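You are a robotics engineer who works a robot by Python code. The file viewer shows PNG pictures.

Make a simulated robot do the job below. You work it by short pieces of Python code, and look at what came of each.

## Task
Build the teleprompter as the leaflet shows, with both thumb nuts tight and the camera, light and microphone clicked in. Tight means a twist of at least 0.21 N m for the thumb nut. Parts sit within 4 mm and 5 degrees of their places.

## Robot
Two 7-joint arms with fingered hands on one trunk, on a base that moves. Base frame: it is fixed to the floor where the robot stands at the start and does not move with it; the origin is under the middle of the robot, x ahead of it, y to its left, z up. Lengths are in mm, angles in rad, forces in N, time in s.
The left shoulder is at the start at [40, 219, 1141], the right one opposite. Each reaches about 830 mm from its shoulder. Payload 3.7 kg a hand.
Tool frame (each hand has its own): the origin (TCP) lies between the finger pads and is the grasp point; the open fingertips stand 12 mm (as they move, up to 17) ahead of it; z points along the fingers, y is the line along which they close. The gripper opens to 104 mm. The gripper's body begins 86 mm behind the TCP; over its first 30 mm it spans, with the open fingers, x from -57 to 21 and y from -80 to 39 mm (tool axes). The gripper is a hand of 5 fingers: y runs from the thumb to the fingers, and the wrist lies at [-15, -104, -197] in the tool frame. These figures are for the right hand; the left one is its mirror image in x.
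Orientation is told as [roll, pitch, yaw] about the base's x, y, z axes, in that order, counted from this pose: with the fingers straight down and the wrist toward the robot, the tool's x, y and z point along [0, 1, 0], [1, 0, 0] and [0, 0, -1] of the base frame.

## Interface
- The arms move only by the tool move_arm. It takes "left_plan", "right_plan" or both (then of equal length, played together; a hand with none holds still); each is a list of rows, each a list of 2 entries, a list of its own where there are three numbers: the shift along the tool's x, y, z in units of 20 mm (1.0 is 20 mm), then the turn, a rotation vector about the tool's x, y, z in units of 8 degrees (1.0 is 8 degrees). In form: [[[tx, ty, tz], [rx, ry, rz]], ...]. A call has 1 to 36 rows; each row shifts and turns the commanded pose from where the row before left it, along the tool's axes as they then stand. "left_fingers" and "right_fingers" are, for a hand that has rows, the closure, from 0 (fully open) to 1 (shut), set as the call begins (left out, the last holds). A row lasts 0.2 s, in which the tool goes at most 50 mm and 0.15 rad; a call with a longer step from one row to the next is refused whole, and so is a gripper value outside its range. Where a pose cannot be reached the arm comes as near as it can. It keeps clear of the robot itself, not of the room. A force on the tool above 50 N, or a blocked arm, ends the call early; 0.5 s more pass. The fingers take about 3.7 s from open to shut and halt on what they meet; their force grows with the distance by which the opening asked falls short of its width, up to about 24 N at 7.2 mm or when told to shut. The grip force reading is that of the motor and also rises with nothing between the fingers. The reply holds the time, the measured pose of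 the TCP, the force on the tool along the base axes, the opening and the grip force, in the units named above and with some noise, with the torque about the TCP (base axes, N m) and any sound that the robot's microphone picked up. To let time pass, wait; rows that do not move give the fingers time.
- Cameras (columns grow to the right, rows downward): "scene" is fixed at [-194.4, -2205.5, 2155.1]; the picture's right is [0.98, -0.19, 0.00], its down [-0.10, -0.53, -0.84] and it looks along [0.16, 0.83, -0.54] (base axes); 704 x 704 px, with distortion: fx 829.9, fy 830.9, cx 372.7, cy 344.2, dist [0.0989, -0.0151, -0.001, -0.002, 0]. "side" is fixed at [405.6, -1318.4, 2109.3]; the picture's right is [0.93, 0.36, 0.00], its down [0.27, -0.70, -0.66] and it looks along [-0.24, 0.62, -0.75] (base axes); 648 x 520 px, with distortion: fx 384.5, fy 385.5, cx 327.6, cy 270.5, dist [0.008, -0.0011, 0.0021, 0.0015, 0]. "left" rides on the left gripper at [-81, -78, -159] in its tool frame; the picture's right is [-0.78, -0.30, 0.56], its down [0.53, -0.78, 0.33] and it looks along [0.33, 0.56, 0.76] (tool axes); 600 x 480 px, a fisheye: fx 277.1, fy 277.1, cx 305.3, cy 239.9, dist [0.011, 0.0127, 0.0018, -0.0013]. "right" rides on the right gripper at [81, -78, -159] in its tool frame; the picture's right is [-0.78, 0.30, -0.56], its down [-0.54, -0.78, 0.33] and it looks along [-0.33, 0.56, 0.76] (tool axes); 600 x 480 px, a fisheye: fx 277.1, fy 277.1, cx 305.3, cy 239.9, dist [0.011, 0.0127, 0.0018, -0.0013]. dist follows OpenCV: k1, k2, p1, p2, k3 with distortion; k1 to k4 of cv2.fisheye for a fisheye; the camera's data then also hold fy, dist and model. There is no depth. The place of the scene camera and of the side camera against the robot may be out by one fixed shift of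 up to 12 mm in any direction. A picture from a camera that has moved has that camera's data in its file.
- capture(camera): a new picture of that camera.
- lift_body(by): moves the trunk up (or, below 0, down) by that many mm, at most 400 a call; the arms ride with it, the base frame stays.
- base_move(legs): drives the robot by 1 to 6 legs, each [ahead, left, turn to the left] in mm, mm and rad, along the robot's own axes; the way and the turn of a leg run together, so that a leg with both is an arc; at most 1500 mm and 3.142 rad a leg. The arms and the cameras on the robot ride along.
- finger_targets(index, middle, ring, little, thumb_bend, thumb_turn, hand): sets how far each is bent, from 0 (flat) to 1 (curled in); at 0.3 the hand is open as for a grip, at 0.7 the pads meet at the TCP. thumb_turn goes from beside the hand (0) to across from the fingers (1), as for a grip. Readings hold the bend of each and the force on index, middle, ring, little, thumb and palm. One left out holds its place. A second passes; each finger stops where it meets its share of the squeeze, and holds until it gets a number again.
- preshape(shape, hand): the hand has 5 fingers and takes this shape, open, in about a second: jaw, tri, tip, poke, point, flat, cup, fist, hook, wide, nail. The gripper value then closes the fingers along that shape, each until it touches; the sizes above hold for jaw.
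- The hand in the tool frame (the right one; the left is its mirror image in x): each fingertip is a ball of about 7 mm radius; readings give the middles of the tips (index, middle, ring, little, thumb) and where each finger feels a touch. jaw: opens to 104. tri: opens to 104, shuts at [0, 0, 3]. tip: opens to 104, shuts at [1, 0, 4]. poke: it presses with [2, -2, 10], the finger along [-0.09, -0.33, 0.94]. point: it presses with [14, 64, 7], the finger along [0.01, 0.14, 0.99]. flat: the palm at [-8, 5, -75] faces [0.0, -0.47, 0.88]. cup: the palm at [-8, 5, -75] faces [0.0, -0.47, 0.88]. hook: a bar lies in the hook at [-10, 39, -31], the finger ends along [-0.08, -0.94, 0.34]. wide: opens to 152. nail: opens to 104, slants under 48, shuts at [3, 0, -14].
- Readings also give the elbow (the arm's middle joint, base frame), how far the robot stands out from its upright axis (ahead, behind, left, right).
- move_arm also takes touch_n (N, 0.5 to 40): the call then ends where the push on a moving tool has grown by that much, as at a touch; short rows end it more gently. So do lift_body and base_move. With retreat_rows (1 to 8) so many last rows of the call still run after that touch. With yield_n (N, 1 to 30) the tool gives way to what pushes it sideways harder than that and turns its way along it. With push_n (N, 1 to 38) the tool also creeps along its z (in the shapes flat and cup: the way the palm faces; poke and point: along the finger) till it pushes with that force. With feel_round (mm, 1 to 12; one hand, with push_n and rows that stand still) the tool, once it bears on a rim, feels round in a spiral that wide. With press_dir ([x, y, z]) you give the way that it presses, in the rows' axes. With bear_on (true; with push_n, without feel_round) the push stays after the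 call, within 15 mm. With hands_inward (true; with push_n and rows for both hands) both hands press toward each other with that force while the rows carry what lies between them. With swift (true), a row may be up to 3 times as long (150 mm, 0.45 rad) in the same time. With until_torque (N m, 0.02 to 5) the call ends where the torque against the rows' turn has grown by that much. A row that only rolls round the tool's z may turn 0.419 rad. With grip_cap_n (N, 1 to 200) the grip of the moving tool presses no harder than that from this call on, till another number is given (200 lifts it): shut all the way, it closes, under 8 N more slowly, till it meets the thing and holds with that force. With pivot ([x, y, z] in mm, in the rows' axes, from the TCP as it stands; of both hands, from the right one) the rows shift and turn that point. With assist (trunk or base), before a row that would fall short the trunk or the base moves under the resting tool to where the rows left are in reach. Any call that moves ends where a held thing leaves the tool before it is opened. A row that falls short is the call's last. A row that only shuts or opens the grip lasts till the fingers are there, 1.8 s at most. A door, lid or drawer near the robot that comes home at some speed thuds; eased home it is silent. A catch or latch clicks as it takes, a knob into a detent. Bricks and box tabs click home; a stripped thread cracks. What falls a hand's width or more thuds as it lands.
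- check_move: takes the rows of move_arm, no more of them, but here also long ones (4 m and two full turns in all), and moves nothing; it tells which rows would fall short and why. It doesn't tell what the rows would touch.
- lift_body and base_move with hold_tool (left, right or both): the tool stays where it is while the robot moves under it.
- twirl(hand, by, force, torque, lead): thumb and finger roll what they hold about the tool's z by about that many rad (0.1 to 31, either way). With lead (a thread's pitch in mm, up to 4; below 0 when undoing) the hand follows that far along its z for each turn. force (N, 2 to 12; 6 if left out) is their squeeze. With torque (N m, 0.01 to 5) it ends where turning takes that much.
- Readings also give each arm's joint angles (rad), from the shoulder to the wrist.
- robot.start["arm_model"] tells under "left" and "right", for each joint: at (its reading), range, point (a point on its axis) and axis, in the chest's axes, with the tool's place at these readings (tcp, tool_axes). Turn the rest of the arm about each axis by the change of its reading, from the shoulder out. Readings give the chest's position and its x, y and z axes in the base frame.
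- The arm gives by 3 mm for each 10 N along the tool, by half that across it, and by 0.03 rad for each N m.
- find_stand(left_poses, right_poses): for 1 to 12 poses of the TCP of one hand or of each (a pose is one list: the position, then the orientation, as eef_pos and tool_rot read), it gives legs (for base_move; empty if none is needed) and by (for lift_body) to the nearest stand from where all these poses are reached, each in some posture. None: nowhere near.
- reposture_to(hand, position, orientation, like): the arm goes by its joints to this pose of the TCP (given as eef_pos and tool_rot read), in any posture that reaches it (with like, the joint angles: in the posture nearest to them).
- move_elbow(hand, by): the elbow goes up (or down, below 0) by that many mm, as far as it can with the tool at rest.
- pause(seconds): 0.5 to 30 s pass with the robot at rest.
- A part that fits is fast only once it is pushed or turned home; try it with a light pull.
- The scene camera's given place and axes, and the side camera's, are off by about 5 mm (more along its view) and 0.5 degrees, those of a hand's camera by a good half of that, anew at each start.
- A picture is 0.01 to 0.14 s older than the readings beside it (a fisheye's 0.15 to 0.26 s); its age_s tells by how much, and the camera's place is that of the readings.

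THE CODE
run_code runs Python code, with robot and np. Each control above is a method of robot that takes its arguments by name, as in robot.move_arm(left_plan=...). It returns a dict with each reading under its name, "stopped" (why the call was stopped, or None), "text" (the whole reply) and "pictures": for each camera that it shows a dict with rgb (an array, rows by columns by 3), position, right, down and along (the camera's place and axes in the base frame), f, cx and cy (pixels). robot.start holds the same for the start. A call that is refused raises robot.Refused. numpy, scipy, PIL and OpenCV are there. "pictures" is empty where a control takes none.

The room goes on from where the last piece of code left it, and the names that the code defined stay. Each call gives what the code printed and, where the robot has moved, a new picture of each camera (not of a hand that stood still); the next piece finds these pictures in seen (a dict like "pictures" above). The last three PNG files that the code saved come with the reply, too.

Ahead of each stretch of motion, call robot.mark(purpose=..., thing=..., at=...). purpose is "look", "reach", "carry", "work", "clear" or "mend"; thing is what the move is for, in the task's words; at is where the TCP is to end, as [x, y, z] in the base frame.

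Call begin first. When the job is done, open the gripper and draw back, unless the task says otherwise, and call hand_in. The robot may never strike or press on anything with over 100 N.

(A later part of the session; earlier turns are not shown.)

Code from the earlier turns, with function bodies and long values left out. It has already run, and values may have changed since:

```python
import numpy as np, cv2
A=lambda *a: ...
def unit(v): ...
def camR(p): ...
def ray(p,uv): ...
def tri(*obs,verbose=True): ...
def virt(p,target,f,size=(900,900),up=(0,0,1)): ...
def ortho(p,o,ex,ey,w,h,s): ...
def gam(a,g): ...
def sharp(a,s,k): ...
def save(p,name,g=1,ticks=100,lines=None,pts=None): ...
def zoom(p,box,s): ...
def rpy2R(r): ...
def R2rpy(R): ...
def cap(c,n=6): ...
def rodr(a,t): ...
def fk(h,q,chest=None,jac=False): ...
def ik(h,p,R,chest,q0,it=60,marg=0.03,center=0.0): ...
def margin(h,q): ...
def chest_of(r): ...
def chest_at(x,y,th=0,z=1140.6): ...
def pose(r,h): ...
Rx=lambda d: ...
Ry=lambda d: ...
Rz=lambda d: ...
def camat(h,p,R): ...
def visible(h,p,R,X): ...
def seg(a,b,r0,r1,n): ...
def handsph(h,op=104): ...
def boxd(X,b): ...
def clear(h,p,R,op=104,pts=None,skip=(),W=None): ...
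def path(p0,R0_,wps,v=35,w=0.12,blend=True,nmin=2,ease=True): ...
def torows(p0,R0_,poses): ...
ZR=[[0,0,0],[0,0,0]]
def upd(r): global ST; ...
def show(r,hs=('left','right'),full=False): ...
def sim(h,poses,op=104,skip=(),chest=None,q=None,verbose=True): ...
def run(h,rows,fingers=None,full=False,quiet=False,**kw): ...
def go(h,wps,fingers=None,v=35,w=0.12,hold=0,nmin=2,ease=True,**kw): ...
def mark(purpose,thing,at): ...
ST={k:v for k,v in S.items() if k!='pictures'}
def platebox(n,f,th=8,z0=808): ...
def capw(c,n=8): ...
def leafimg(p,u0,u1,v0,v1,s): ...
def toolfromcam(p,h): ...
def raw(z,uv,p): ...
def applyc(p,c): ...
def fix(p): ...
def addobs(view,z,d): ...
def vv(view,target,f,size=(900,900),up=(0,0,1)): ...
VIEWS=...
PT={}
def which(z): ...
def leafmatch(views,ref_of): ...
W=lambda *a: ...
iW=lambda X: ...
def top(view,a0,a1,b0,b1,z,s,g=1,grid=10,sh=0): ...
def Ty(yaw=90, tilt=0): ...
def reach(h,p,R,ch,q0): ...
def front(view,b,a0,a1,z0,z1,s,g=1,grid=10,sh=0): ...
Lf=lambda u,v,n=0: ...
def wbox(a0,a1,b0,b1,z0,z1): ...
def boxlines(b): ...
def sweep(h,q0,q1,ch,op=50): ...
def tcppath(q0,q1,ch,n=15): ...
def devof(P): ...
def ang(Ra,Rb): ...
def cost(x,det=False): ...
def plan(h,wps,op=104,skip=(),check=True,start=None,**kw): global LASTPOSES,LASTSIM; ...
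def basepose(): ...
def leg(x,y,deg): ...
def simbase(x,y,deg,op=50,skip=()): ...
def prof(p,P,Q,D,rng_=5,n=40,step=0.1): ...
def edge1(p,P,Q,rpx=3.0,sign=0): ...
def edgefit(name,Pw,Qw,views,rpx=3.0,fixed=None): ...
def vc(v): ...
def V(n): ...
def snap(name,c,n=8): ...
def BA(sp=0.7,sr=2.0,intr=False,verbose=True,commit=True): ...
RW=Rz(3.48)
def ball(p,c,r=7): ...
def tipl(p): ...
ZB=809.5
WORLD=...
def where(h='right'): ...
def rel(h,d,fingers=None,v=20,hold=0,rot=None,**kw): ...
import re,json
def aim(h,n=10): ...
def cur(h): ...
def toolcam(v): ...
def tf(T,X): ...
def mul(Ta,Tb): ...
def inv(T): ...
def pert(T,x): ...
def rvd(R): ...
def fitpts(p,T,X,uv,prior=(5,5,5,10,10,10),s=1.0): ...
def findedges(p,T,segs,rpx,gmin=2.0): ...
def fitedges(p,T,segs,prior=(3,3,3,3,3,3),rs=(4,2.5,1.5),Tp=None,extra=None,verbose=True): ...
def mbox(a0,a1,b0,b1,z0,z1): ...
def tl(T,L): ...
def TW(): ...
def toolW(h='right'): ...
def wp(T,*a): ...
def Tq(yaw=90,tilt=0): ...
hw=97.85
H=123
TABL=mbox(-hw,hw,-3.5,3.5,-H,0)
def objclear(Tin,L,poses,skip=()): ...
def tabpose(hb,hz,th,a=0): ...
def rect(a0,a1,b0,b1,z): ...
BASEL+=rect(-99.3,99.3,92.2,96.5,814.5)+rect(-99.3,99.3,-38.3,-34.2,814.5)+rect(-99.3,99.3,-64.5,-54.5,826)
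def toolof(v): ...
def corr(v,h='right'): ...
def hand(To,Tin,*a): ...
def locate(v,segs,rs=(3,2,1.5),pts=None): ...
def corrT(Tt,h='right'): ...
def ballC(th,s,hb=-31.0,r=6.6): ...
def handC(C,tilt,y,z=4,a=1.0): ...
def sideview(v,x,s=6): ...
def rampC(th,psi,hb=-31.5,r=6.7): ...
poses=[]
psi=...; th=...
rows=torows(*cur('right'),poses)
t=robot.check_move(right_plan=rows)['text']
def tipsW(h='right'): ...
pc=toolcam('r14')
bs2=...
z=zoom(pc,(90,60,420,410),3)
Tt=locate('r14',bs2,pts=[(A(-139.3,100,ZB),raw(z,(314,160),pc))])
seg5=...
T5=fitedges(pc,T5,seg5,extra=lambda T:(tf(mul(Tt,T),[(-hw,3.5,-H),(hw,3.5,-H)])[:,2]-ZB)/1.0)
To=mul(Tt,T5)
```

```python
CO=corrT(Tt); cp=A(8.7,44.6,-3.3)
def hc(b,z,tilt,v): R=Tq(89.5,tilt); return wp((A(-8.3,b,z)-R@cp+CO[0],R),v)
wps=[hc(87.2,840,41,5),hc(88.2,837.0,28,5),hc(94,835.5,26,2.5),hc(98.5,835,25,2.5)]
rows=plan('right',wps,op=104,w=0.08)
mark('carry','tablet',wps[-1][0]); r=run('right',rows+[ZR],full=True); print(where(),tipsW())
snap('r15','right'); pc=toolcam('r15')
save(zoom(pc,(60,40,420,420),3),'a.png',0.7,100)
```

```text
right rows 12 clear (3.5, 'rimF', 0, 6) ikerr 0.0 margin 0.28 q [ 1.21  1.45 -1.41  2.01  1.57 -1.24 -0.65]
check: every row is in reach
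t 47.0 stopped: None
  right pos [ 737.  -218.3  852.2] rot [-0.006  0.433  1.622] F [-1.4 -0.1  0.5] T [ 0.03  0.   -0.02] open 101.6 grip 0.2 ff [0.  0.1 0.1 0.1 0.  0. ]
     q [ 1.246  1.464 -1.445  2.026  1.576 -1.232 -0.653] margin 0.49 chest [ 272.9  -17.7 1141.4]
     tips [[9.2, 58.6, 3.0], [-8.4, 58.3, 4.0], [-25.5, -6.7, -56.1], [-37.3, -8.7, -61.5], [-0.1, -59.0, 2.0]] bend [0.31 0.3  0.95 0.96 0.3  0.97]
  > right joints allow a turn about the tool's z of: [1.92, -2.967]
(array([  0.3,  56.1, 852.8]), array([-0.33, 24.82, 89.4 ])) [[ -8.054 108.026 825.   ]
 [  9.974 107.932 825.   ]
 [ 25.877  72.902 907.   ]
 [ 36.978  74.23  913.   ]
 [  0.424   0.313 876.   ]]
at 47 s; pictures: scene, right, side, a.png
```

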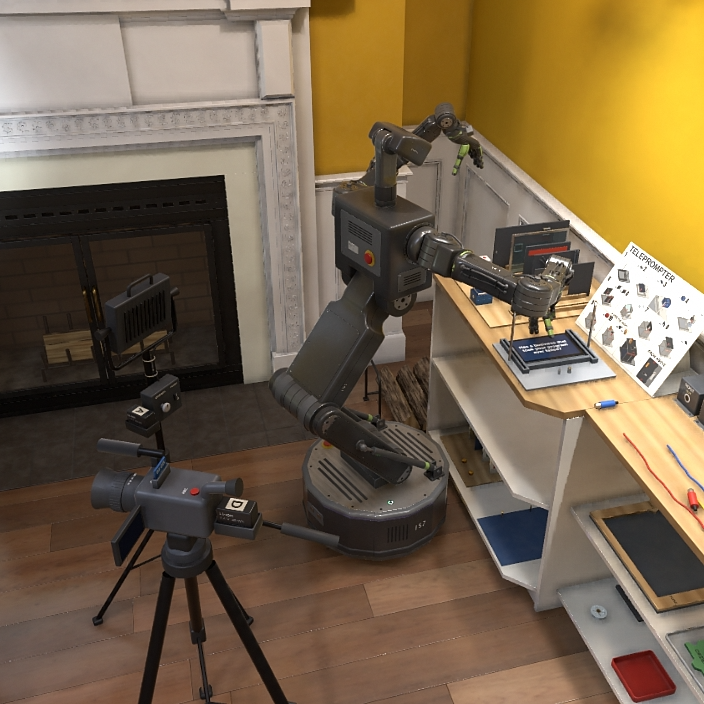

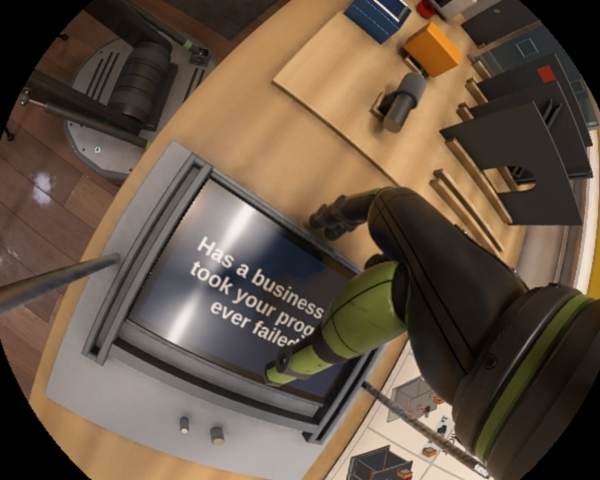

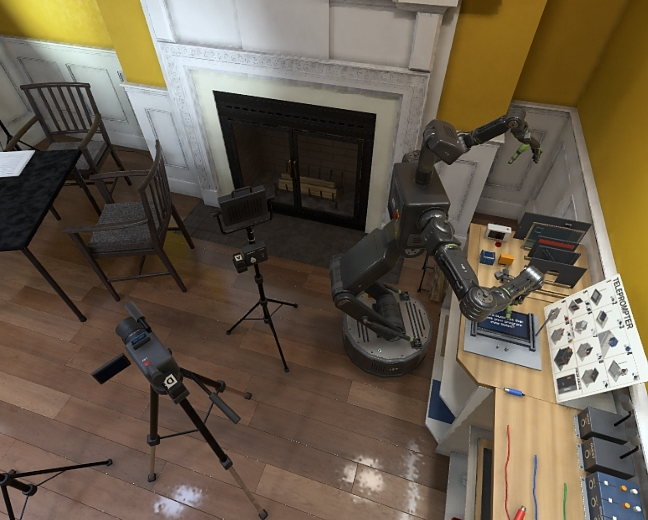

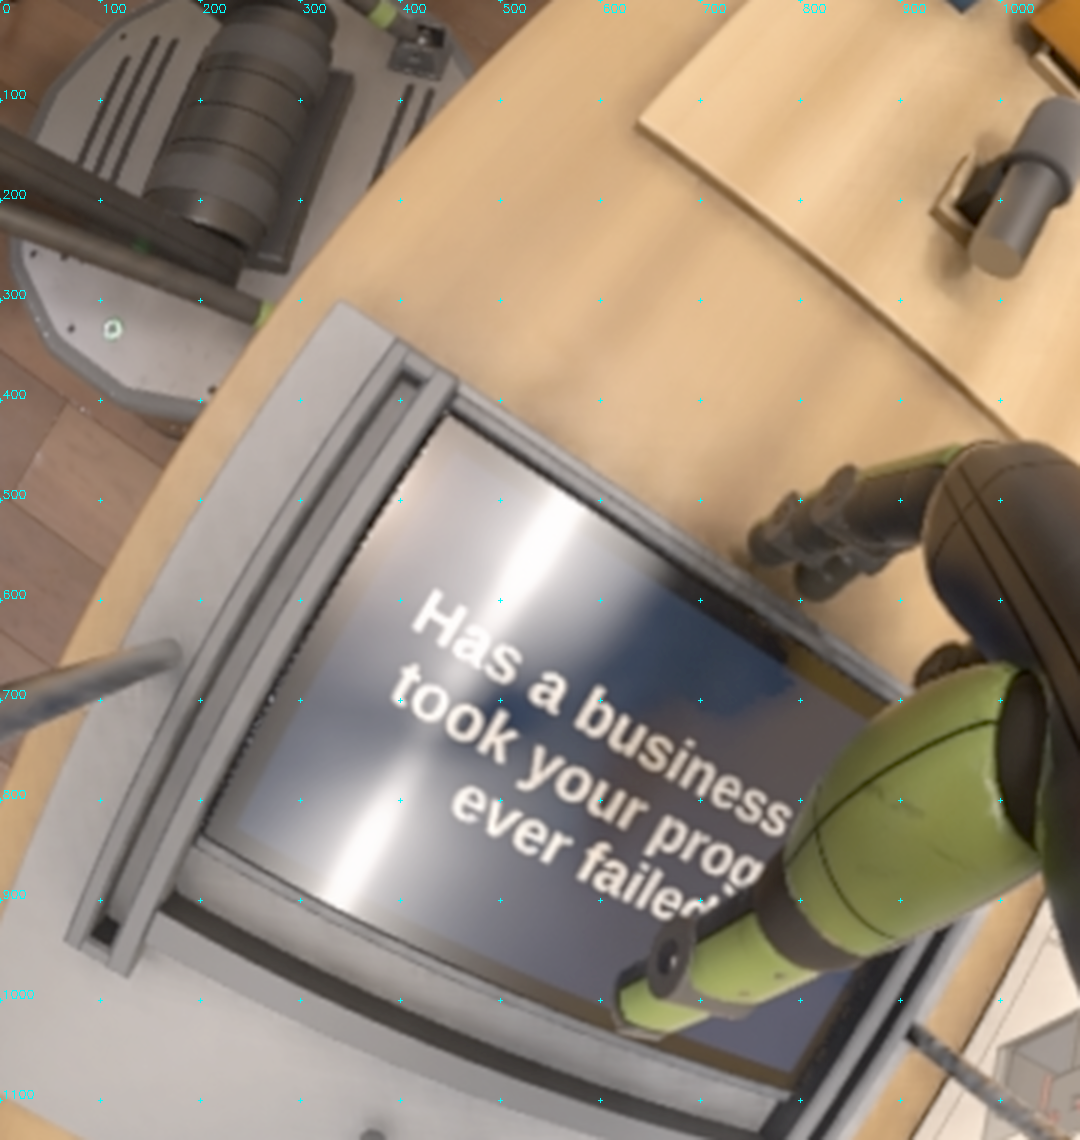

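```python
def trueview(v):
    """the picture with its camera placed by the located tool pose"""
    c=toolcam(v); T=mul(TW(),VIEWS[v]['true']); p=dict(c); p.pop('nom'); p['position']=tf(T,c['position']); p['right'],p['down'],p['along']=camR(c)@T[1].T; return p
z=zoom(pc,(60,40,420,420),3)
bs3=[((-139.3,-145,ZB),(-139.3,-30,ZB)),((-139.3,0,ZB),(-139.3,97,ZB)),((-135,-148.6,ZB),(60,-148.6,ZB)),((139.3,-130,ZB),(139.3,-20,ZB)),((-117.8,-75,824),(-117.8,90,824),'d')]
Tt=locate('r15',bs3,pts=[(A(-139.3,100,ZB),raw(z,(340,298),pc))]); print(Tt[0]-toolW()[0])
save(top(trueview('r15'),-125,125,-115,105,816.5,4,0.8,sh=1),'a.png',1,0)
z7=zoom(V('r7'),(60,20,420,420),3); z8=zoom(V('r8'),(60,0,420,440),3); zl=zoom(V('l1'),(290,150,530,420),4); za=zoom(V('r0'),(0,0,280,240),4); zb=zoom(V('l0'),(250,50,540,330),4)
for nm,o in {'top -a-b':[(z7,(82,299)),(z8,(80,263)),(zl,(730,1015)),(za,(413,717)),(zb,(903,735))],
 'top +a-b':[(z7,(174,364)),(z8,(182,329)),(zl,(663,885)),(za,(487,622)),(zb,(819,641))],
 'top +a+b':[(z7,(258,291)),(z8,(275,259)),(zl,(541,960)),(za,(397,571)),(zb,(730,714))],
 'top -a+b':[(z7,(165,231)),(z8,(175,199)),(zl,(606,1080)),(za,(320,658)),(zb,(808,808))],
 'bot +a-b':[(z7,(178,414)),(z8,(181,391))]}.items():
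    print(nm,iW(tri(*o)).round(1))
save(np.vstack([np.hstack([top(v,-105,-35,330,400,z_,5,0.8,sh=0.5) for v in ['l1','r7','r8']]) for z_ in (841,845)]),'b.png',1,0)
```

```text
edgefit dx [-0.38  0.22 -0.92 -0.05 -0.21 -0.03] sd [0.16 0.5  0.32 0.18 0.08 0.06] n 106 rms 0.13 per seg [0.0, -0.2, -0.0, 0.0, 0.0]
[-0.386 -0.58  -0.747]
[617.8  54.  842. ] res [-0.3  0.4 -0.1 -0.3 -0.4 -0.4 -0.2 -0.1  0.2  0.1]
top -a-b [-102.6  335.2  842. ]
[674.   57.6 843.6] res [ 0.9  0.2  0.2 -0.  -0.2  0.9  0.2  0.4  1.2 -0.6]
top +a-b [-46.4 335.4 843.6]
[669.5 111.5 842.6] res [-0.3 -0.2 -0.   0.   0.  -0.6 -0.3 -0.2 -0.2  0.2]
top +a+b [-47.6 389.4 842.6]
[614.1 105.9 843.1] res [-0.3  0.2 -0.  -0.5  0.  -0.5  0.1  0.1 -0.3  0.4]
top -a+b [-103.2  387.2  843.1]
[675.2  58.4 809.3] res [-0.1  0.   0.1 -0. ]
bot +a-b [-45.1 336.1 809.3]
at 47 s; pictures: a.png, b.png
```

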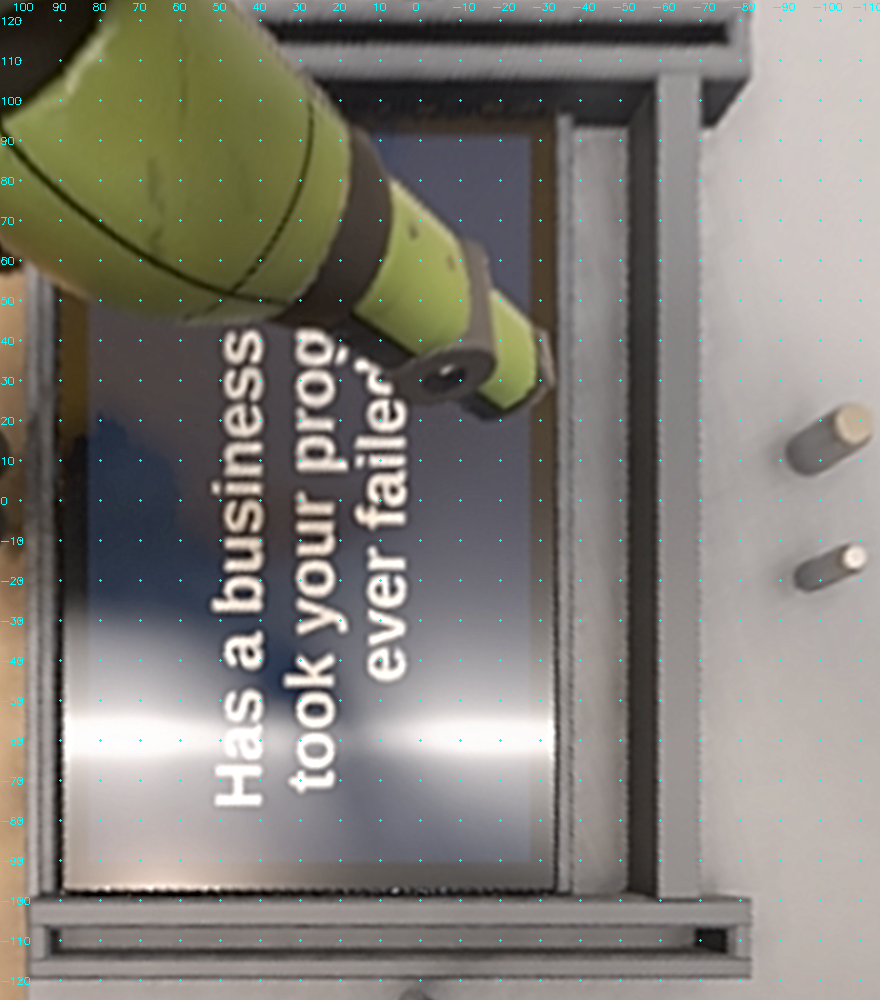

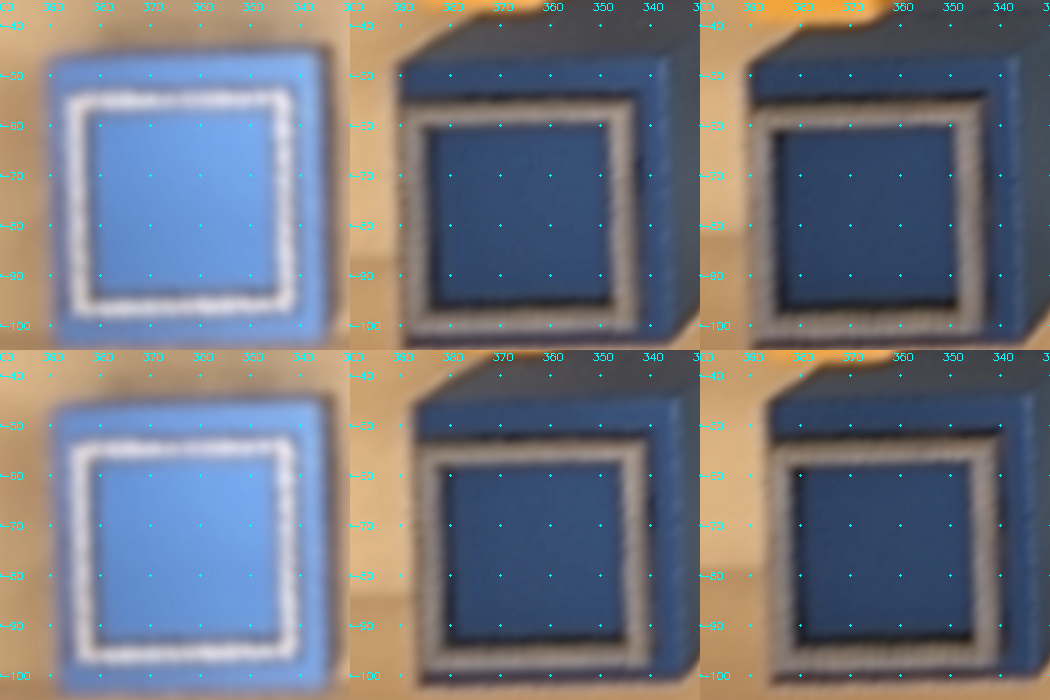

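```python
WORLD['tablet']=wbox(-98,98,-34,90,800,816.5); WORLD['riser']=wbox(-103,-47,336,389,807,845)
def handsph(h,op=104):
    t=op/104; L=[]; shape=ST[h+'_shape']
    for i,(x,dz) in enumerate([(8,0),(-10,0),(-27,-4),(-41,-14)]):
        curled=(shape=='tri' and i>=2) or (shape in('tip','nail') and i>=1)
        tip=A(x,7+52*t,4+dz); mid=A(x,(28+22*min(1,2*t)) if i==0 else 34+31*min(1,1.5*t),-32+dz); kn=A(x,26,-72+dz/2)
        if curled: tip=A(x,-7,-55+dz/2); mid=A(x,22,-30+dz)
        L+=[seg(tip,mid,7.2,9.5,6),seg(mid,kn,9.5,13,4)]
    tip=A(0,-8-52*t,3); mid=A(0,-32-22*t,-40); kn=A(0,-42,-100)
    L+=[seg(tip,mid,7.2,12,6),seg(mid,kn,12,20,4)]
    for x in (-36,0): L+=[seg((x,10,-90),(x,-48,-128),22,25,4)]
    L+=[seg((-15,-62,-142),(-15,-104,-197),40,48,3),seg((81,-78,-159),(20,-78,-159),22,15,3)]
    Sx=np.vstack(L)
    if h=='left': Sx[:,0]*=-1
    return Sx
def Pq(a,b,z,yaw=90,tilt=0,*v): return wp((A(a,b,z),Tq(yaw,tilt)),*v)
def ok(c=5): return LASTSIM[-1] and LASTSIM[0][0]>c
wps=[Pq(-5,85,895,90,20),Pq(-70,310,915,91,2),Pq(-75,363,872,91.3,0,20)]
rows=plan('right',wps,op=85)
if ok():
    mark('reach','riser',W(-75,363,838.5)); r=run('right',rows,0.3,full=True); print(where()); snap('r16','right')
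    RISL=mbox(-28,28,-26,26,0,35)+rect(-22.5,22.5,-22.5,22.5,38)+rect(-18.5,18.5,-18.5,18.5,38)
    Tr0=(A(-75,362.3,807.4),Rz(1.3)); pc=toolcam('r16')
    save(zoom(pc,(190,200,350,360),6),'a.png',0.7,100,lines=tl(mul(inv(toolW()),Tr0),RISL))
```

```text
right rows 14 clear (16.4, 'rimF', 0, 0) ikerr 0.0 margin 0.3 q [ 1.16  0.83 -1.35  2.13  1.27 -0.99  0.04]
check: every row is in reach
t 50.3 stopped: None
  right pos [644.5  84.8 873.4] rot [ 0.001 -0.002  1.651] F [ 0.5  0.3 -0.5] T [ 0.02 -0.02  0.01] open 74.2 grip 0.1 ff [0.  0.  0.  0.  0.  0.1]
     q [ 1.26   0.841 -1.461  2.138  1.281 -0.93   0.082] margin 0.38 chest [ 272.5  -16.7 1139.9]
     tips [[9.5, 42.5, 4.1], [-9.4, 42.9, 4.1], [-24.9, -6.7, -54.8], [-37.3, -8.7, -61.5], [0.3, -43.6, 2.9]] bend [0.42 0.42 0.95 0.96 0.41 0.99]
  > right joints allow a turn about the tool's z of: [2.443, -3.316]
(array([-75.1, 362.9, 872.5]), array([ 0.04, -0.05, 91.18]))
at 50 s; pictures: scene, right, side, a.png
```

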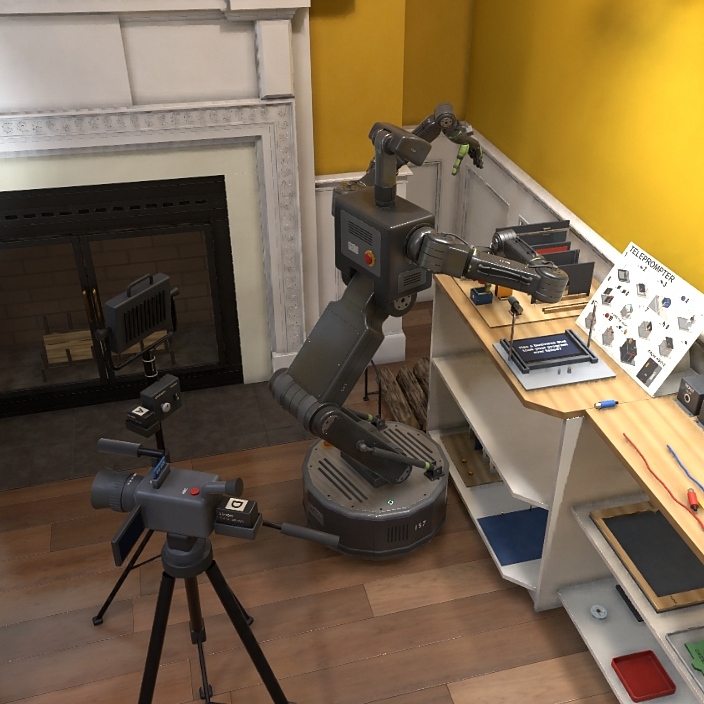

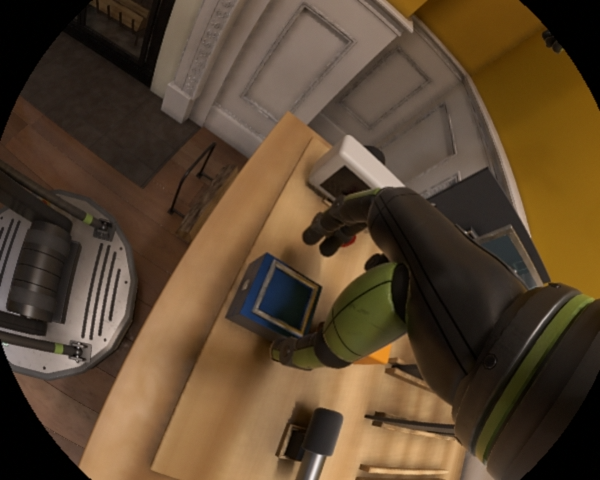

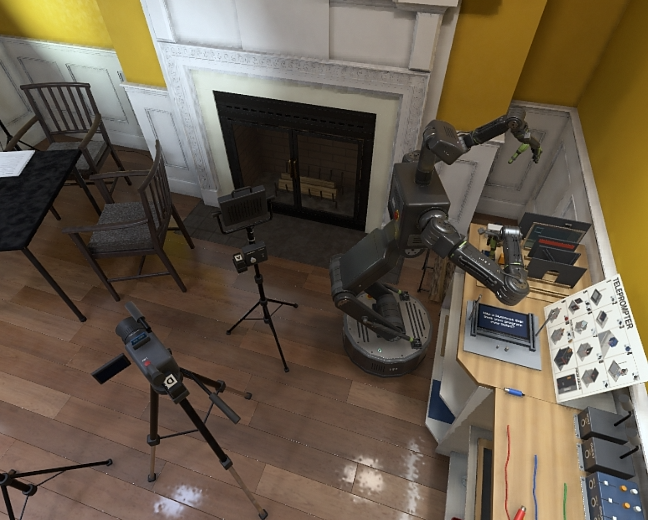

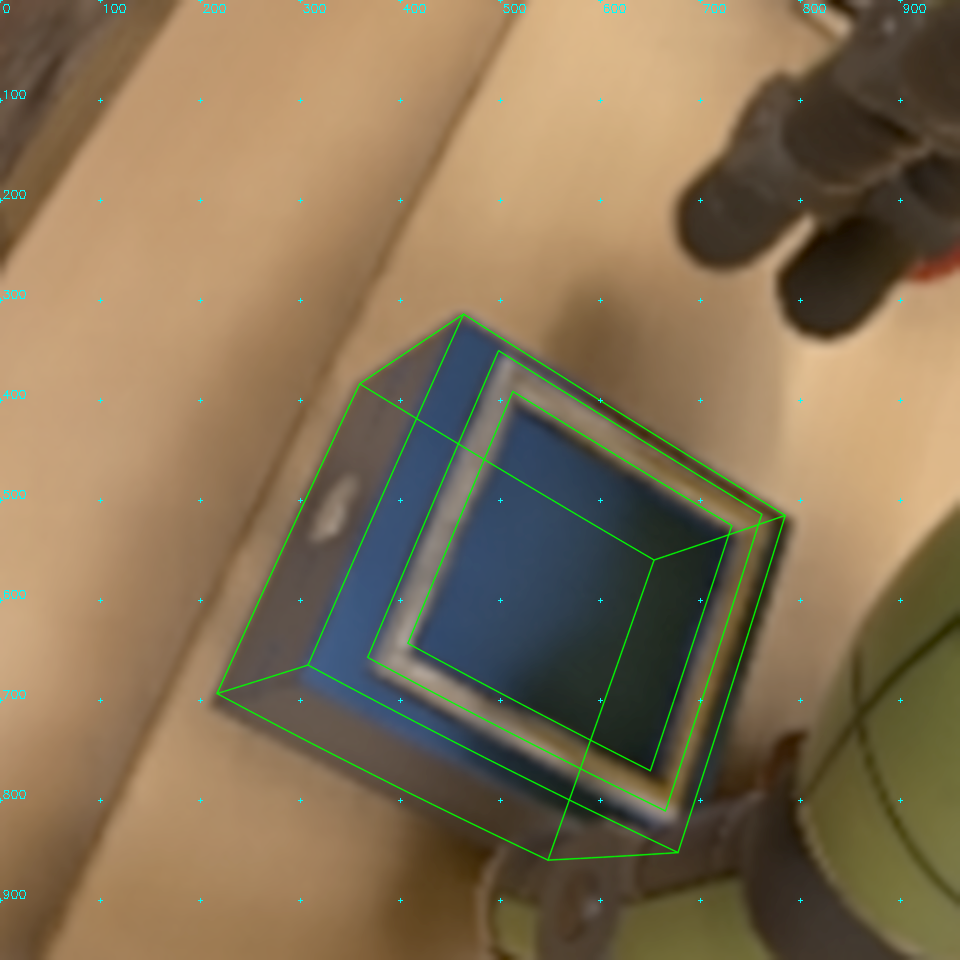

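```python
VIEWS['r16']['true']=toolW()
save(np.hstack([top(trueview('r16'),-115,-35,322,400,z_,6,0.6,sh=0.5) for z_ in (842.4,845.4)]),'a.png',1,0)
def rissegs(ha,hb,h,fo=22.5):
    return [((-ha,-hb+3,0),(-ha,hb-3,0)),((-ha+3,-hb,0),(5,-hb,0)),((-ha,hb,3),(-ha,hb,h-3)),((-ha+3,hb,h),(-12,hb,h)),((ha,-10,h),(ha,hb-3,h)),((-ha,-hb+3,h),(-ha,hb-3,h)),((-ha+2,-hb,h),(-10,-hb,h)),
            ((-fo,-fo+3,h+3),(-fo,fo-3,h+3)),((-fo+3,-fo,h+3),(10,-fo,h+3)),((-fo+4,-fo+7,h+3),(-fo+4,fo-7,h+3)),((-fo+7,-fo+4,h+3),(10,-fo+4,h+3)),((fo-4,-10,h+3),(fo-4,fo-7,h+3)),((-fo+7,fo-4,h+3),(fo-7,fo-4,h+3))]
for ha,hb in [(28,27),(28.5,27.2),(29,27.5)]:
    Tr=fitedges(pc,mul(inv(toolW()),Tr0),rissegs(ha,hb,35),prior=(2,2,1.5,.3,.3,3),rs=(3,2,1.5)); To=mul(toolW(),Tr); print(To[0],rvd(To[1]))
```

```text
edgefit dx [-1.15 -2.48  4.02  0.08  0.27 -0.18] sd [0.24 0.27 0.52 0.24 0.24 0.33] n 60 rms 0.48 per seg [0.3, 0.3, 0.0, -0.7, -0.5, 0.8, -0.0, -0.7, 0.2, -0.1, -0.0, 0.0, -0.3]
[-76.096 359.797 811.416] [0.074 0.269 1.123]
edgefit dx [-0.36 -1.8   2.5   0.15  0.09  0.1 ] sd [0.22 0.25 0.48 0.24 0.21 0.31] n 62 rms 0.38 per seg [0.2, 0.3, -0.2, -0.5, -0.2, 0.5, 0.1, -0.5, 0.0, 0.0, -0.1, -0.2, -0.0]
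[-75.323 360.488 809.897] [0.151 0.093 1.4  ]
edgefit dx [ 0.49 -1.09  0.75  0.19 -0.02  0.16] sd [0.22 0.24 0.47 0.25 0.2  0.3 ] n 61 rms 0.34 per seg [0.1, 0.2, -0.4, -0.6, 0.1, 0.2, 0.2, -0.2, -0.2, 0.2, -0.3, -0.4, 0.2]
[-74.488 361.224 808.149] [ 0.191 -0.022  1.457]
at 50 s; pictures: a.png
```

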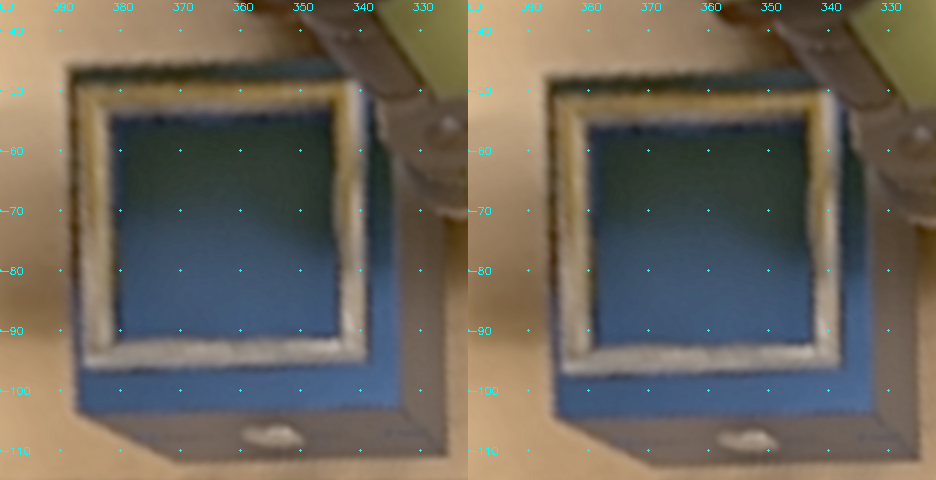

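```python
RS_=rissegs(29,27.5,35); RISL=mbox(-29,29,-27.5,27.5,0,35)+rect(-22.5,22.5,-22.5,22.5,38)+rect(-18.5,18.5,-18.5,18.5,38)
Tr0=(A(-74.4,361.3,807.6),Rz(1.45))
r=go('right',[Pq(-74.4,362,839,91.45)],0.34,v=16); print(where())
r=run('right',[ZR]*3,1.0,full=True); print(where())
snap('r17','right'); Tr1=mul(inv(toolW()),Tr0); pc=toolcam('r17')
save(zoom(pc,(210,200,370,360),6),'a.png',0.6,100,lines=tl(Tr1,RISL))
WORLD.pop('riser'); CO=(np.zeros(3),np.eye(3))
I3=np.eye(3)
wps=[hand((A(-74,355,850),Rz(1)),Tr1,20),hand((A(-65,200,865),I3),Tr1),hand((A(-5,30,870),I3),Tr1),hand((A(0,-97,858),I3),Tr1),hand((A(0,-101,832),I3),Tr1,14)]
rows=plan('right',wps,op=55); objclear(Tr1,RISL,LASTPOSES)
```

```text
t 51.8 stopped: None
  right pos [646.1  82.3 839.6] rot [0.004 0.    1.661] F [ 0.4  0.4 -0.2] T [0.   0.   0.02] open 69.9 grip 0.0 ff [0.  0.  0.1 0.  0.  0. ]
     q [ 1.192  0.841 -1.491  2.1    1.227 -0.876  0.042] margin 0.41 chest [ 272.5  -16.5 1139.9]
  > right joints allow a turn about the tool's z of: [2.443, -3.316]
(array([-74.3, 361.5, 838.9]), array([ 0.22,  0.05, 91.68]))
t 53.8 stopped: None
  right pos [646.   82.2 839.3] rot [0.004 0.    1.661] F [-0.5  0.5  1. ] T [-0.02  0.03  0.01] open 44.5 grip 24.0 ff [12.3 10.5  0.   0.  22.7  0. ]
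     q [ 1.192  0.841 -1.492  2.1    1.227 -0.876  0.04 ] margin 0.41 chest [ 272.6  -16.5 1139.9]
     tips [[7.2, 29.6, 4.1], [-9.1, 30.1, 3.2], [-24.7, -6.4, -62.8], [-35.7, -6.8, -67.1], [0.4, -32.5, 2.1]] bend [0.52 0.53 1.   1.   0.55 1.  ]
  > left_mean force: [0.0, -0.16, 0.12]
  > right_mean force: [-0.18, 0.01, 0.17]
  > right_touch: [[7.9, 26.0, 4.2], [-8.5, 25.7, 2.5], -, -, [-0.1, -28.1, 2.5]]
  > right joints allow a turn about the tool's z of: [2.443, -3.316]
(array([-74.4, 361.5, 838.9]), array([ 0.24,  0.06, 91.68]))
right rows 20 clear (16.0, 'light', 35, 0) ikerr 0.0 margin 0.24 q [ 1.17  1.77 -1.53  1.52  2.36 -1.24 -1.71]
check: every row is in reach
object clear {'table': (9.2, 0), 'mat': (5.4, 0), 'light': (21.2, 3), 'mic': (25.3, 7), 'cross': (10.6, 19), 'base': (22.5, 19)}
at 54 s; pictures: scene, right, side, a.png
```

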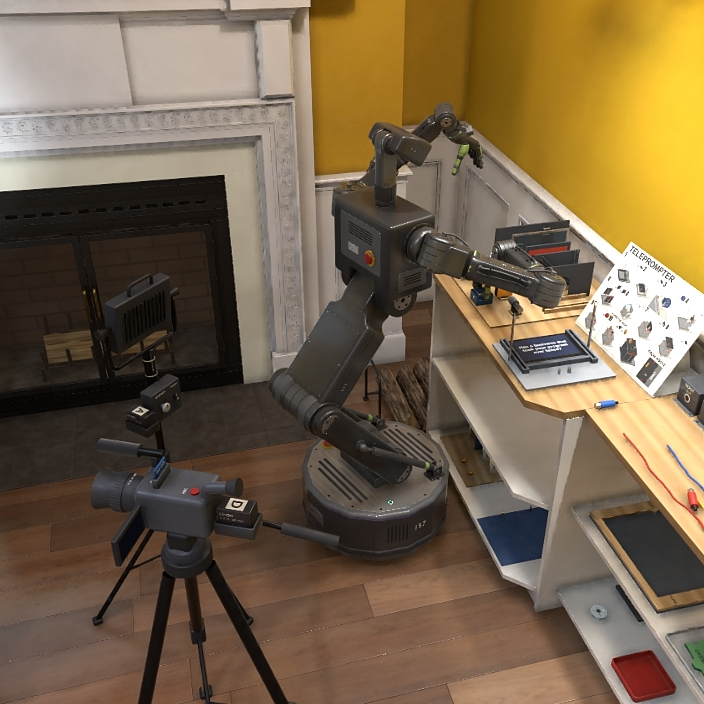

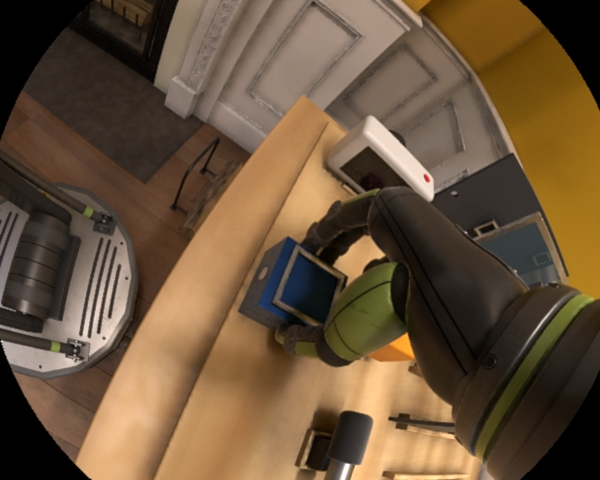

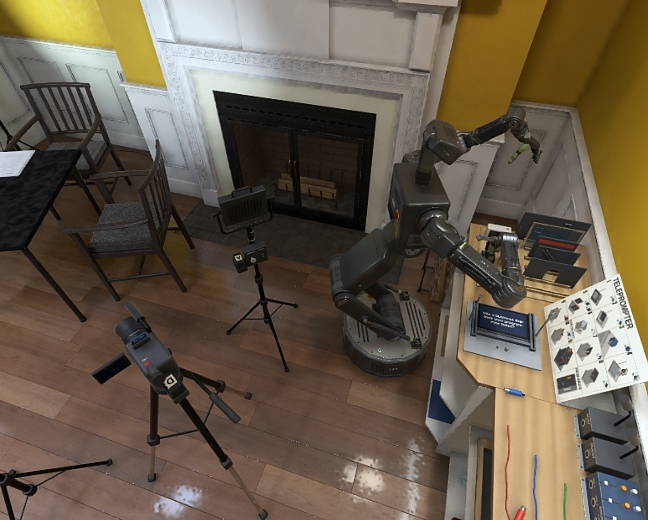

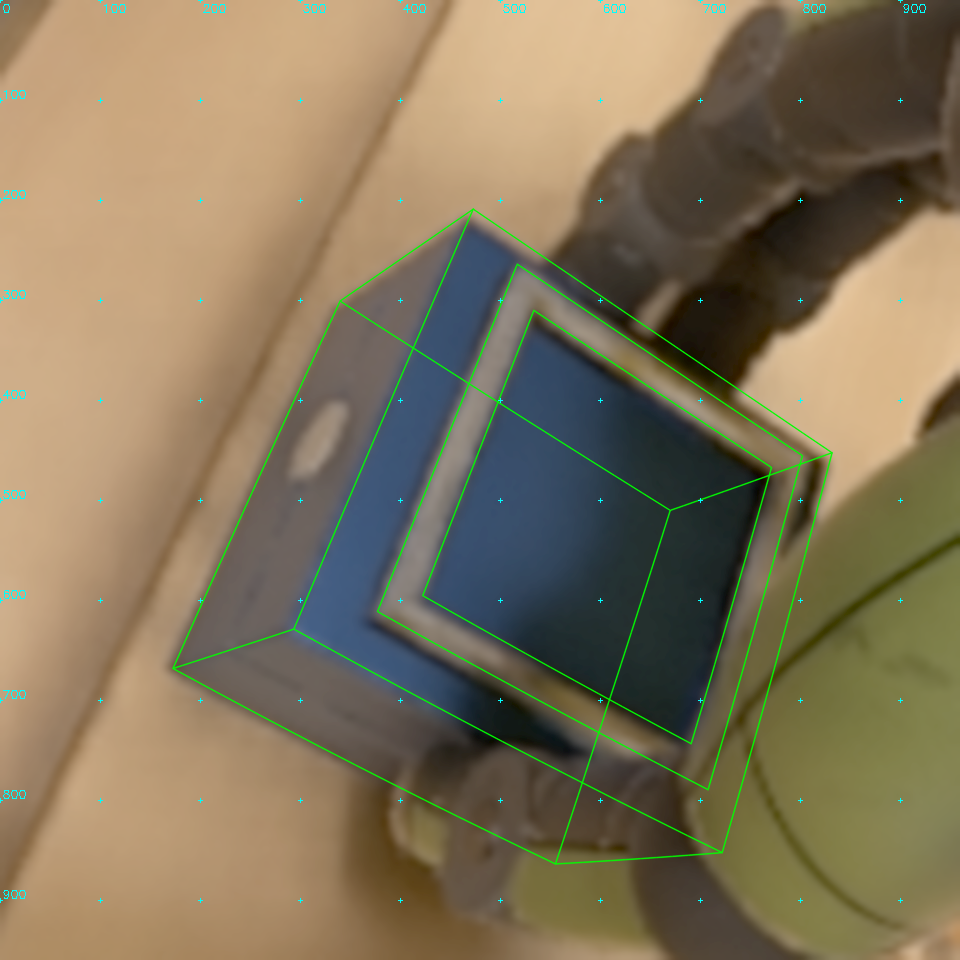

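```python
mark('carry','riser',W(0,-100,841)); r=run('right',rows+[ZR]*2); print(where())
snap('r18','right'); pc=toolcam('r18')
RS_=rissegs(28.7,27.1,35); RS_=[s for i,s in enumerate(RS_) if i not in(1,4)]+[((-26,-27.1,0),(0,-27.1,0)),((28.7,14,35),(28.7,25,35))]
RISL=mbox(-28.7,28.7,-27.1,27.1,0,35)+rect(-22.5,22.5,-22.5,22.5,38)+rect(-18.5,18.5,-18.5,18.5,38)
Tr1b=fitedges(toolcam('r17'),Tr1,RS_,prior=(2,2,0.7,.3,.3,3),rs=(2.5,1.5))
Tr2=fitedges(pc,Tr1b,RS_,prior=(2,2,0.7,3,2,4),rs=(4,2.5,1.5))
save(zoom(pc,(130,120,410,400),4),'a.png',0.7,100,lines=tl(Tr2,RISL)+tl(inv(toolW()),BASEL))
```

```text
t 58.3 stopped: None
  right pos [ 746.7 -374.3  862.7] rot [0.001 0.    1.634] F [ 0.8 -0.4 -2.4] T [0.04 0.   0.01] open 44.2 grip 23.6 ff [12.1 10.7  0.   0.1 22.8  0. ]
     q [ 1.222  1.787 -1.569  1.541  2.344 -1.237 -1.693] margin 0.52 chest [ 272.5  -19.7 1138.5]
  > left_mean force: [0.15, 0.18, -0.03]
  > right_mean force: [0.31, -0.28, -2.64]
  > right_touch: [[7.9, 25.4, 4.8], [-9.4, 25.6, 4.0], -, -, [-1.1, -28.3, 2.6]]
  > right joints allow a turn about the tool's z of: [1.047, -1.92]
(array([  -1. , -100.4,  863.1]), array([ 0.13,  0.03, 90.11]))
edgefit dx [-1.34 -1.79  2.01 -0.    0.07 -0.28] sd [0.19 0.25 0.41 0.21 0.18 0.26] n 63 rms 0.34 per seg [0.2, -0.3, -0.2, 0.4, -0.1, -0.5, -0.0, 0.1, -0.1, -0.4, 0.1, 0.1, 0.3]
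edgefit dx [ 0.22 -0.48  0.48 -0.02 -0.36  0.16] sd [0.19 0.28 0.37 0.31 0.24 0.28] n 63 rms 0.56 per seg [0.1, -0.3, 0.3, -0.1, 0.3, 0.8, -0.2, -0.0, -0.3, -0.3, 0.1, 0.0, 0.4]
at 58 s; pictures: scene, right, side, a.png
```

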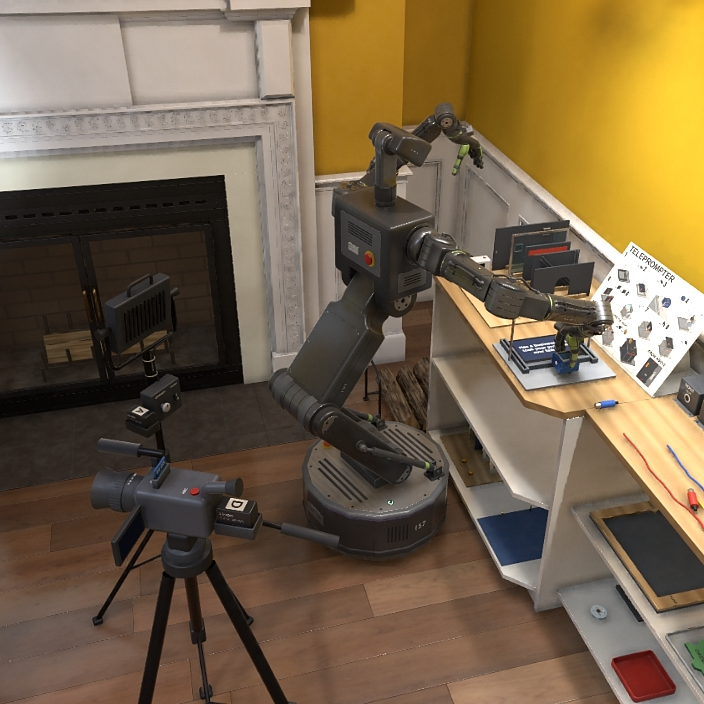

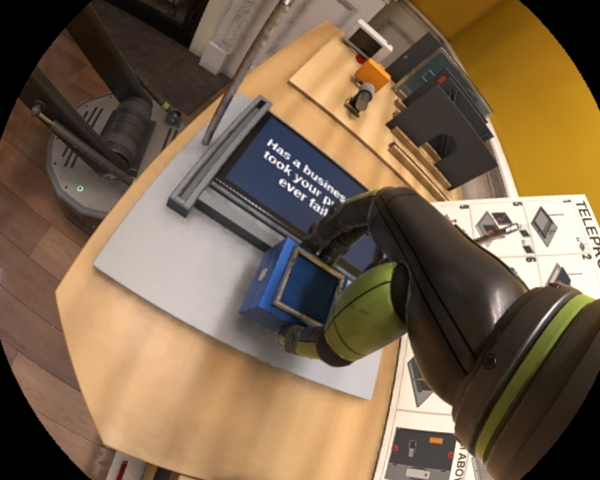

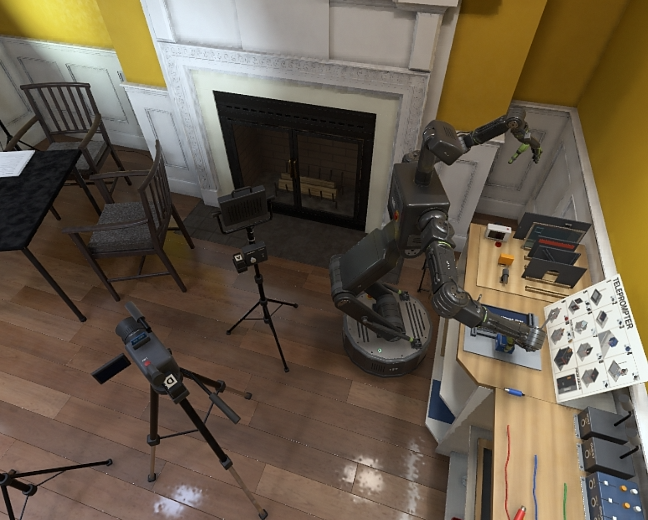

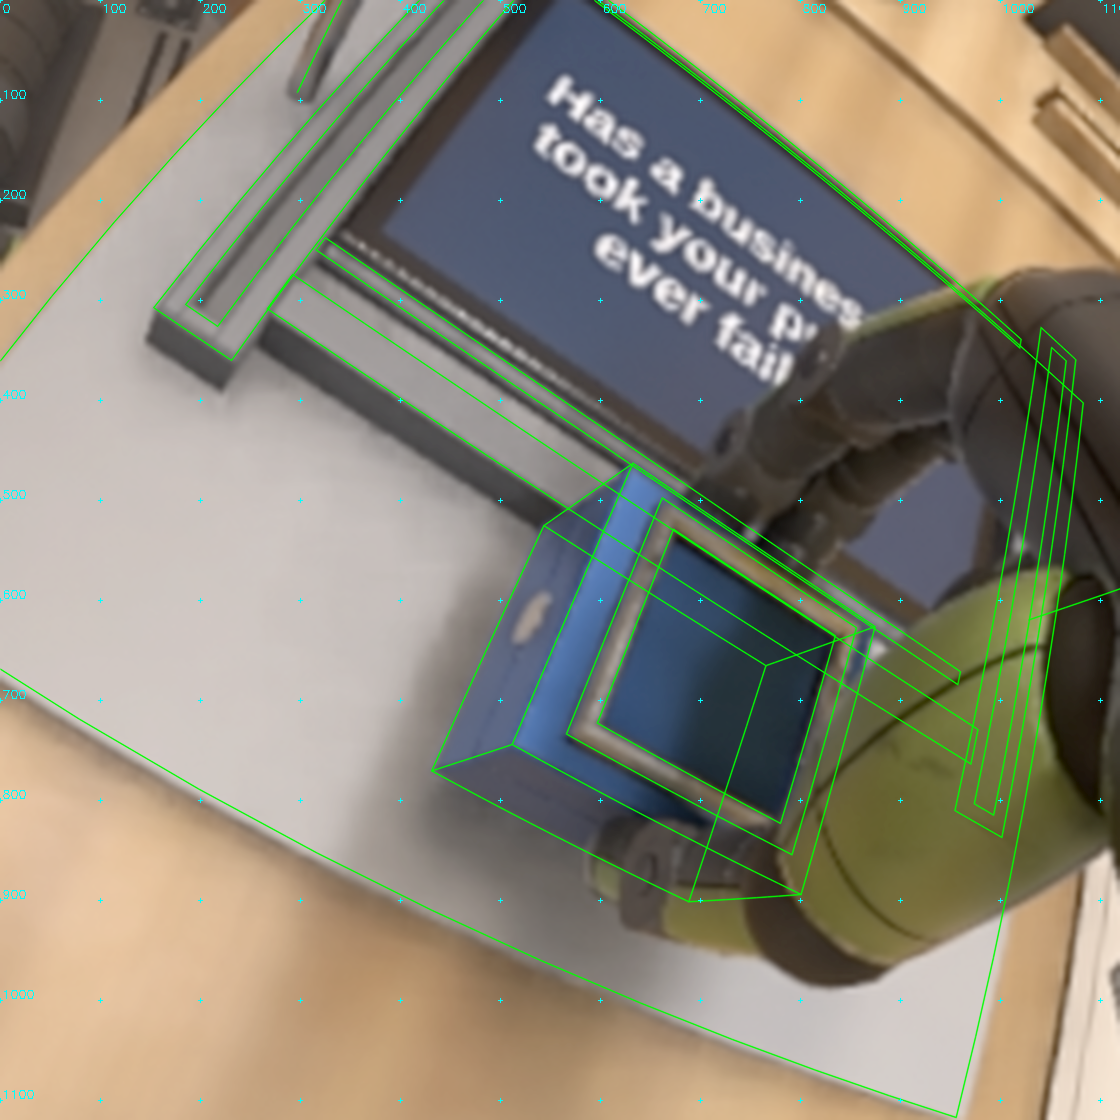

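```python
def slide(T,pc,Xm,axis,val):
    """slide a fitted pose along the view ray until model point Xm has this tool coordinate"""
    X=tf(T,Xm); d=unit(X-pc['position']); return T[0]+d*(val-X[axis])/d[axis],T[1]
Tr3=slide(Tr2,pc,(0,0,28),1,-1.3); print(mul(inv(Tr1),Tr3)[0])
bs4=[((-139.3,-145,ZB),(-139.3,40,ZB)),((139.3,-145,ZB),(139.3,-100,ZB)),((-117.8,-75,824),(-117.8,90,824),'d'),((-116,-77.3,824),(-101,-77.3,824)),((-97,-64.5,ZB),(-40,-64.5,ZB)),((-135,-148.6,ZB),(-10,-148.6,ZB)),((85,-148.6,ZB),(135,-148.6,ZB))]
Tt=locate('r18',bs4,rs=(2,1.5)); print(Tt[0]-toolW()[0])
To=mul(Tt,Tr3); print(To[0],rvd(To[1]))
print(iW(PT['pegbig']),iW(PT['pegsm']))
save(np.hstack([top(trueview(v),-35,35,-125,-50,824.7,6,1,sh=0.5) for v in ('r12','r15')]),'a.png',1,0)
snap('s2','scene',4); snap('d2','side',4); Lw=tl(mul(TW(),To),RISL)
save(zoom(V('s2'),(540,335,600,390),14),'b.png',0.8,0,lines=Lw)
```

```text
[ 0.066 -1.138  0.186]
edgefit dx [-1.7  -1.79 -2.59 -0.54  0.2  -0.2 ] sd [0.27 0.28 0.26 0.29 0.16 0.06] n 90 rms 0.21 per seg [-0.1, 0.1, 0.1, 0.1, 0.2, -0.1, -0.0]
[-1.694  1.767 -2.61 ]
[  -2.435 -100.261  829.398] [-0.541 -0.598 -0.442]
[  14.968 -101.02   824.707] [ -17.018 -101.108  824.533]
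at 58 s; pictures: a.png, b.png
```

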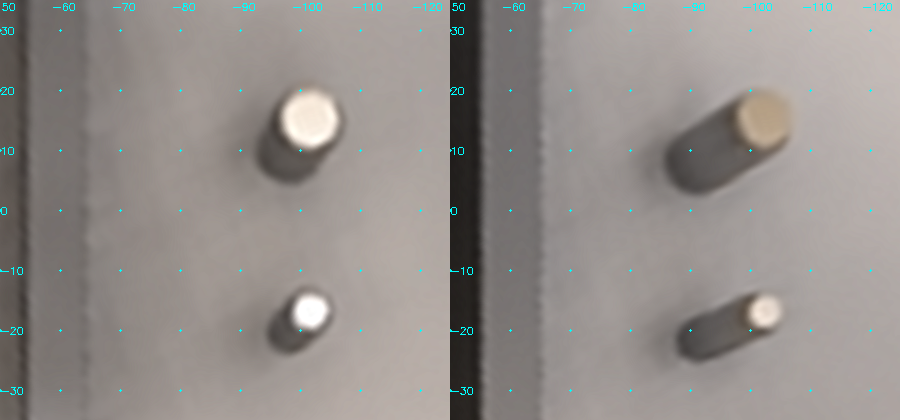

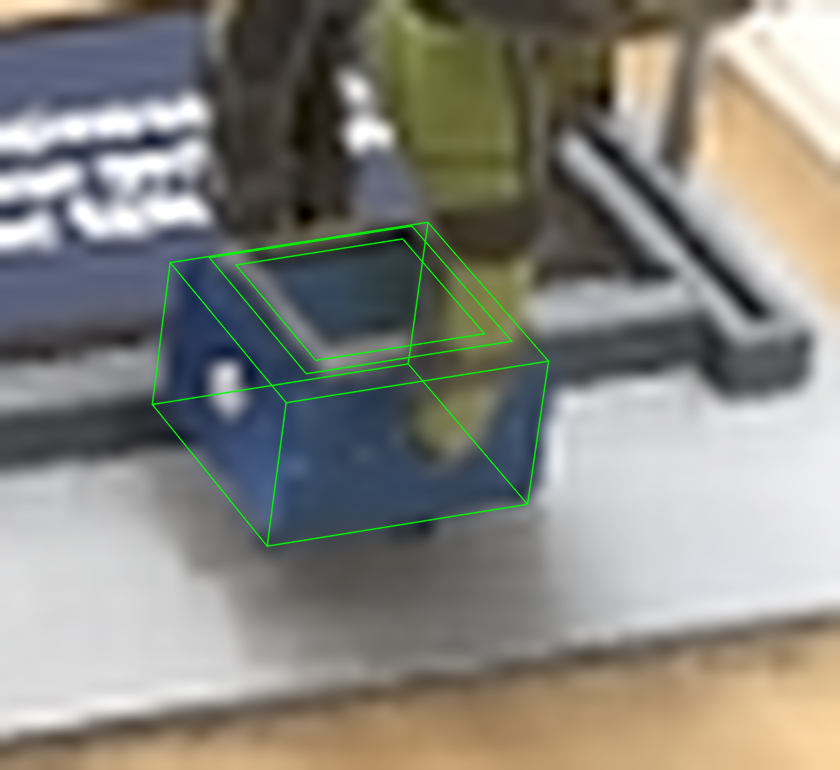

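```python
def relw(h,ds,rot=None):
    p,R=cur(h); Rn=R if rot is None else RW@rot@RW.T@R
    return [(p+RW@A(d[:3]),Rn)+tuple(d[3:]) for d in ds]
r=go('right',relw('right',[(2.0,-0.8,-1.5,3),(2.0,-0.8,-9,3),(2.0,-0.8,-24,4)],Rz(0.3)@Ry(0.3)),touch_n=5); print(where())
snap('r19','right')
```

```text
t 60.9 stopped: stopped in row 10 (right hand): the force on the tool changed by as much as was asked; the commanded pose now lies on the row's line, as far along as the tool got
  right pos [ 748.9 -375.2  841.1] rot [0.008 0.    1.642] F [-2.6  2.5 -1.9] T [ 0.    0.01 -0.02] open 44.2 grip 23.6 ff [13.5 11.2  0.1  0.1 22.8  0.1]
     q [ 1.201  1.747 -1.613  1.496  2.37  -1.21  -1.749] margin 0.49 chest [ 272.5  -18.8 1139.3]
  > right_touch: [[8.0, 25.2, 3.7], [-9.2, 26.1, 2.6], -, -, [-0.6, -28.1, 3.3]]
  > right joints allow a turn about the tool's z of: [1.047, -1.92]
  > stopped in row 10 (right hand): the force on the tool changed by as much as was asked; the commanded pose now lies on the row's line, as far along as the tool got
(array([   1.1, -101.1,  842.3]), array([ 0.46, -0.04, 90.6 ]))
at 61 s; pictures: scene, right, side
```

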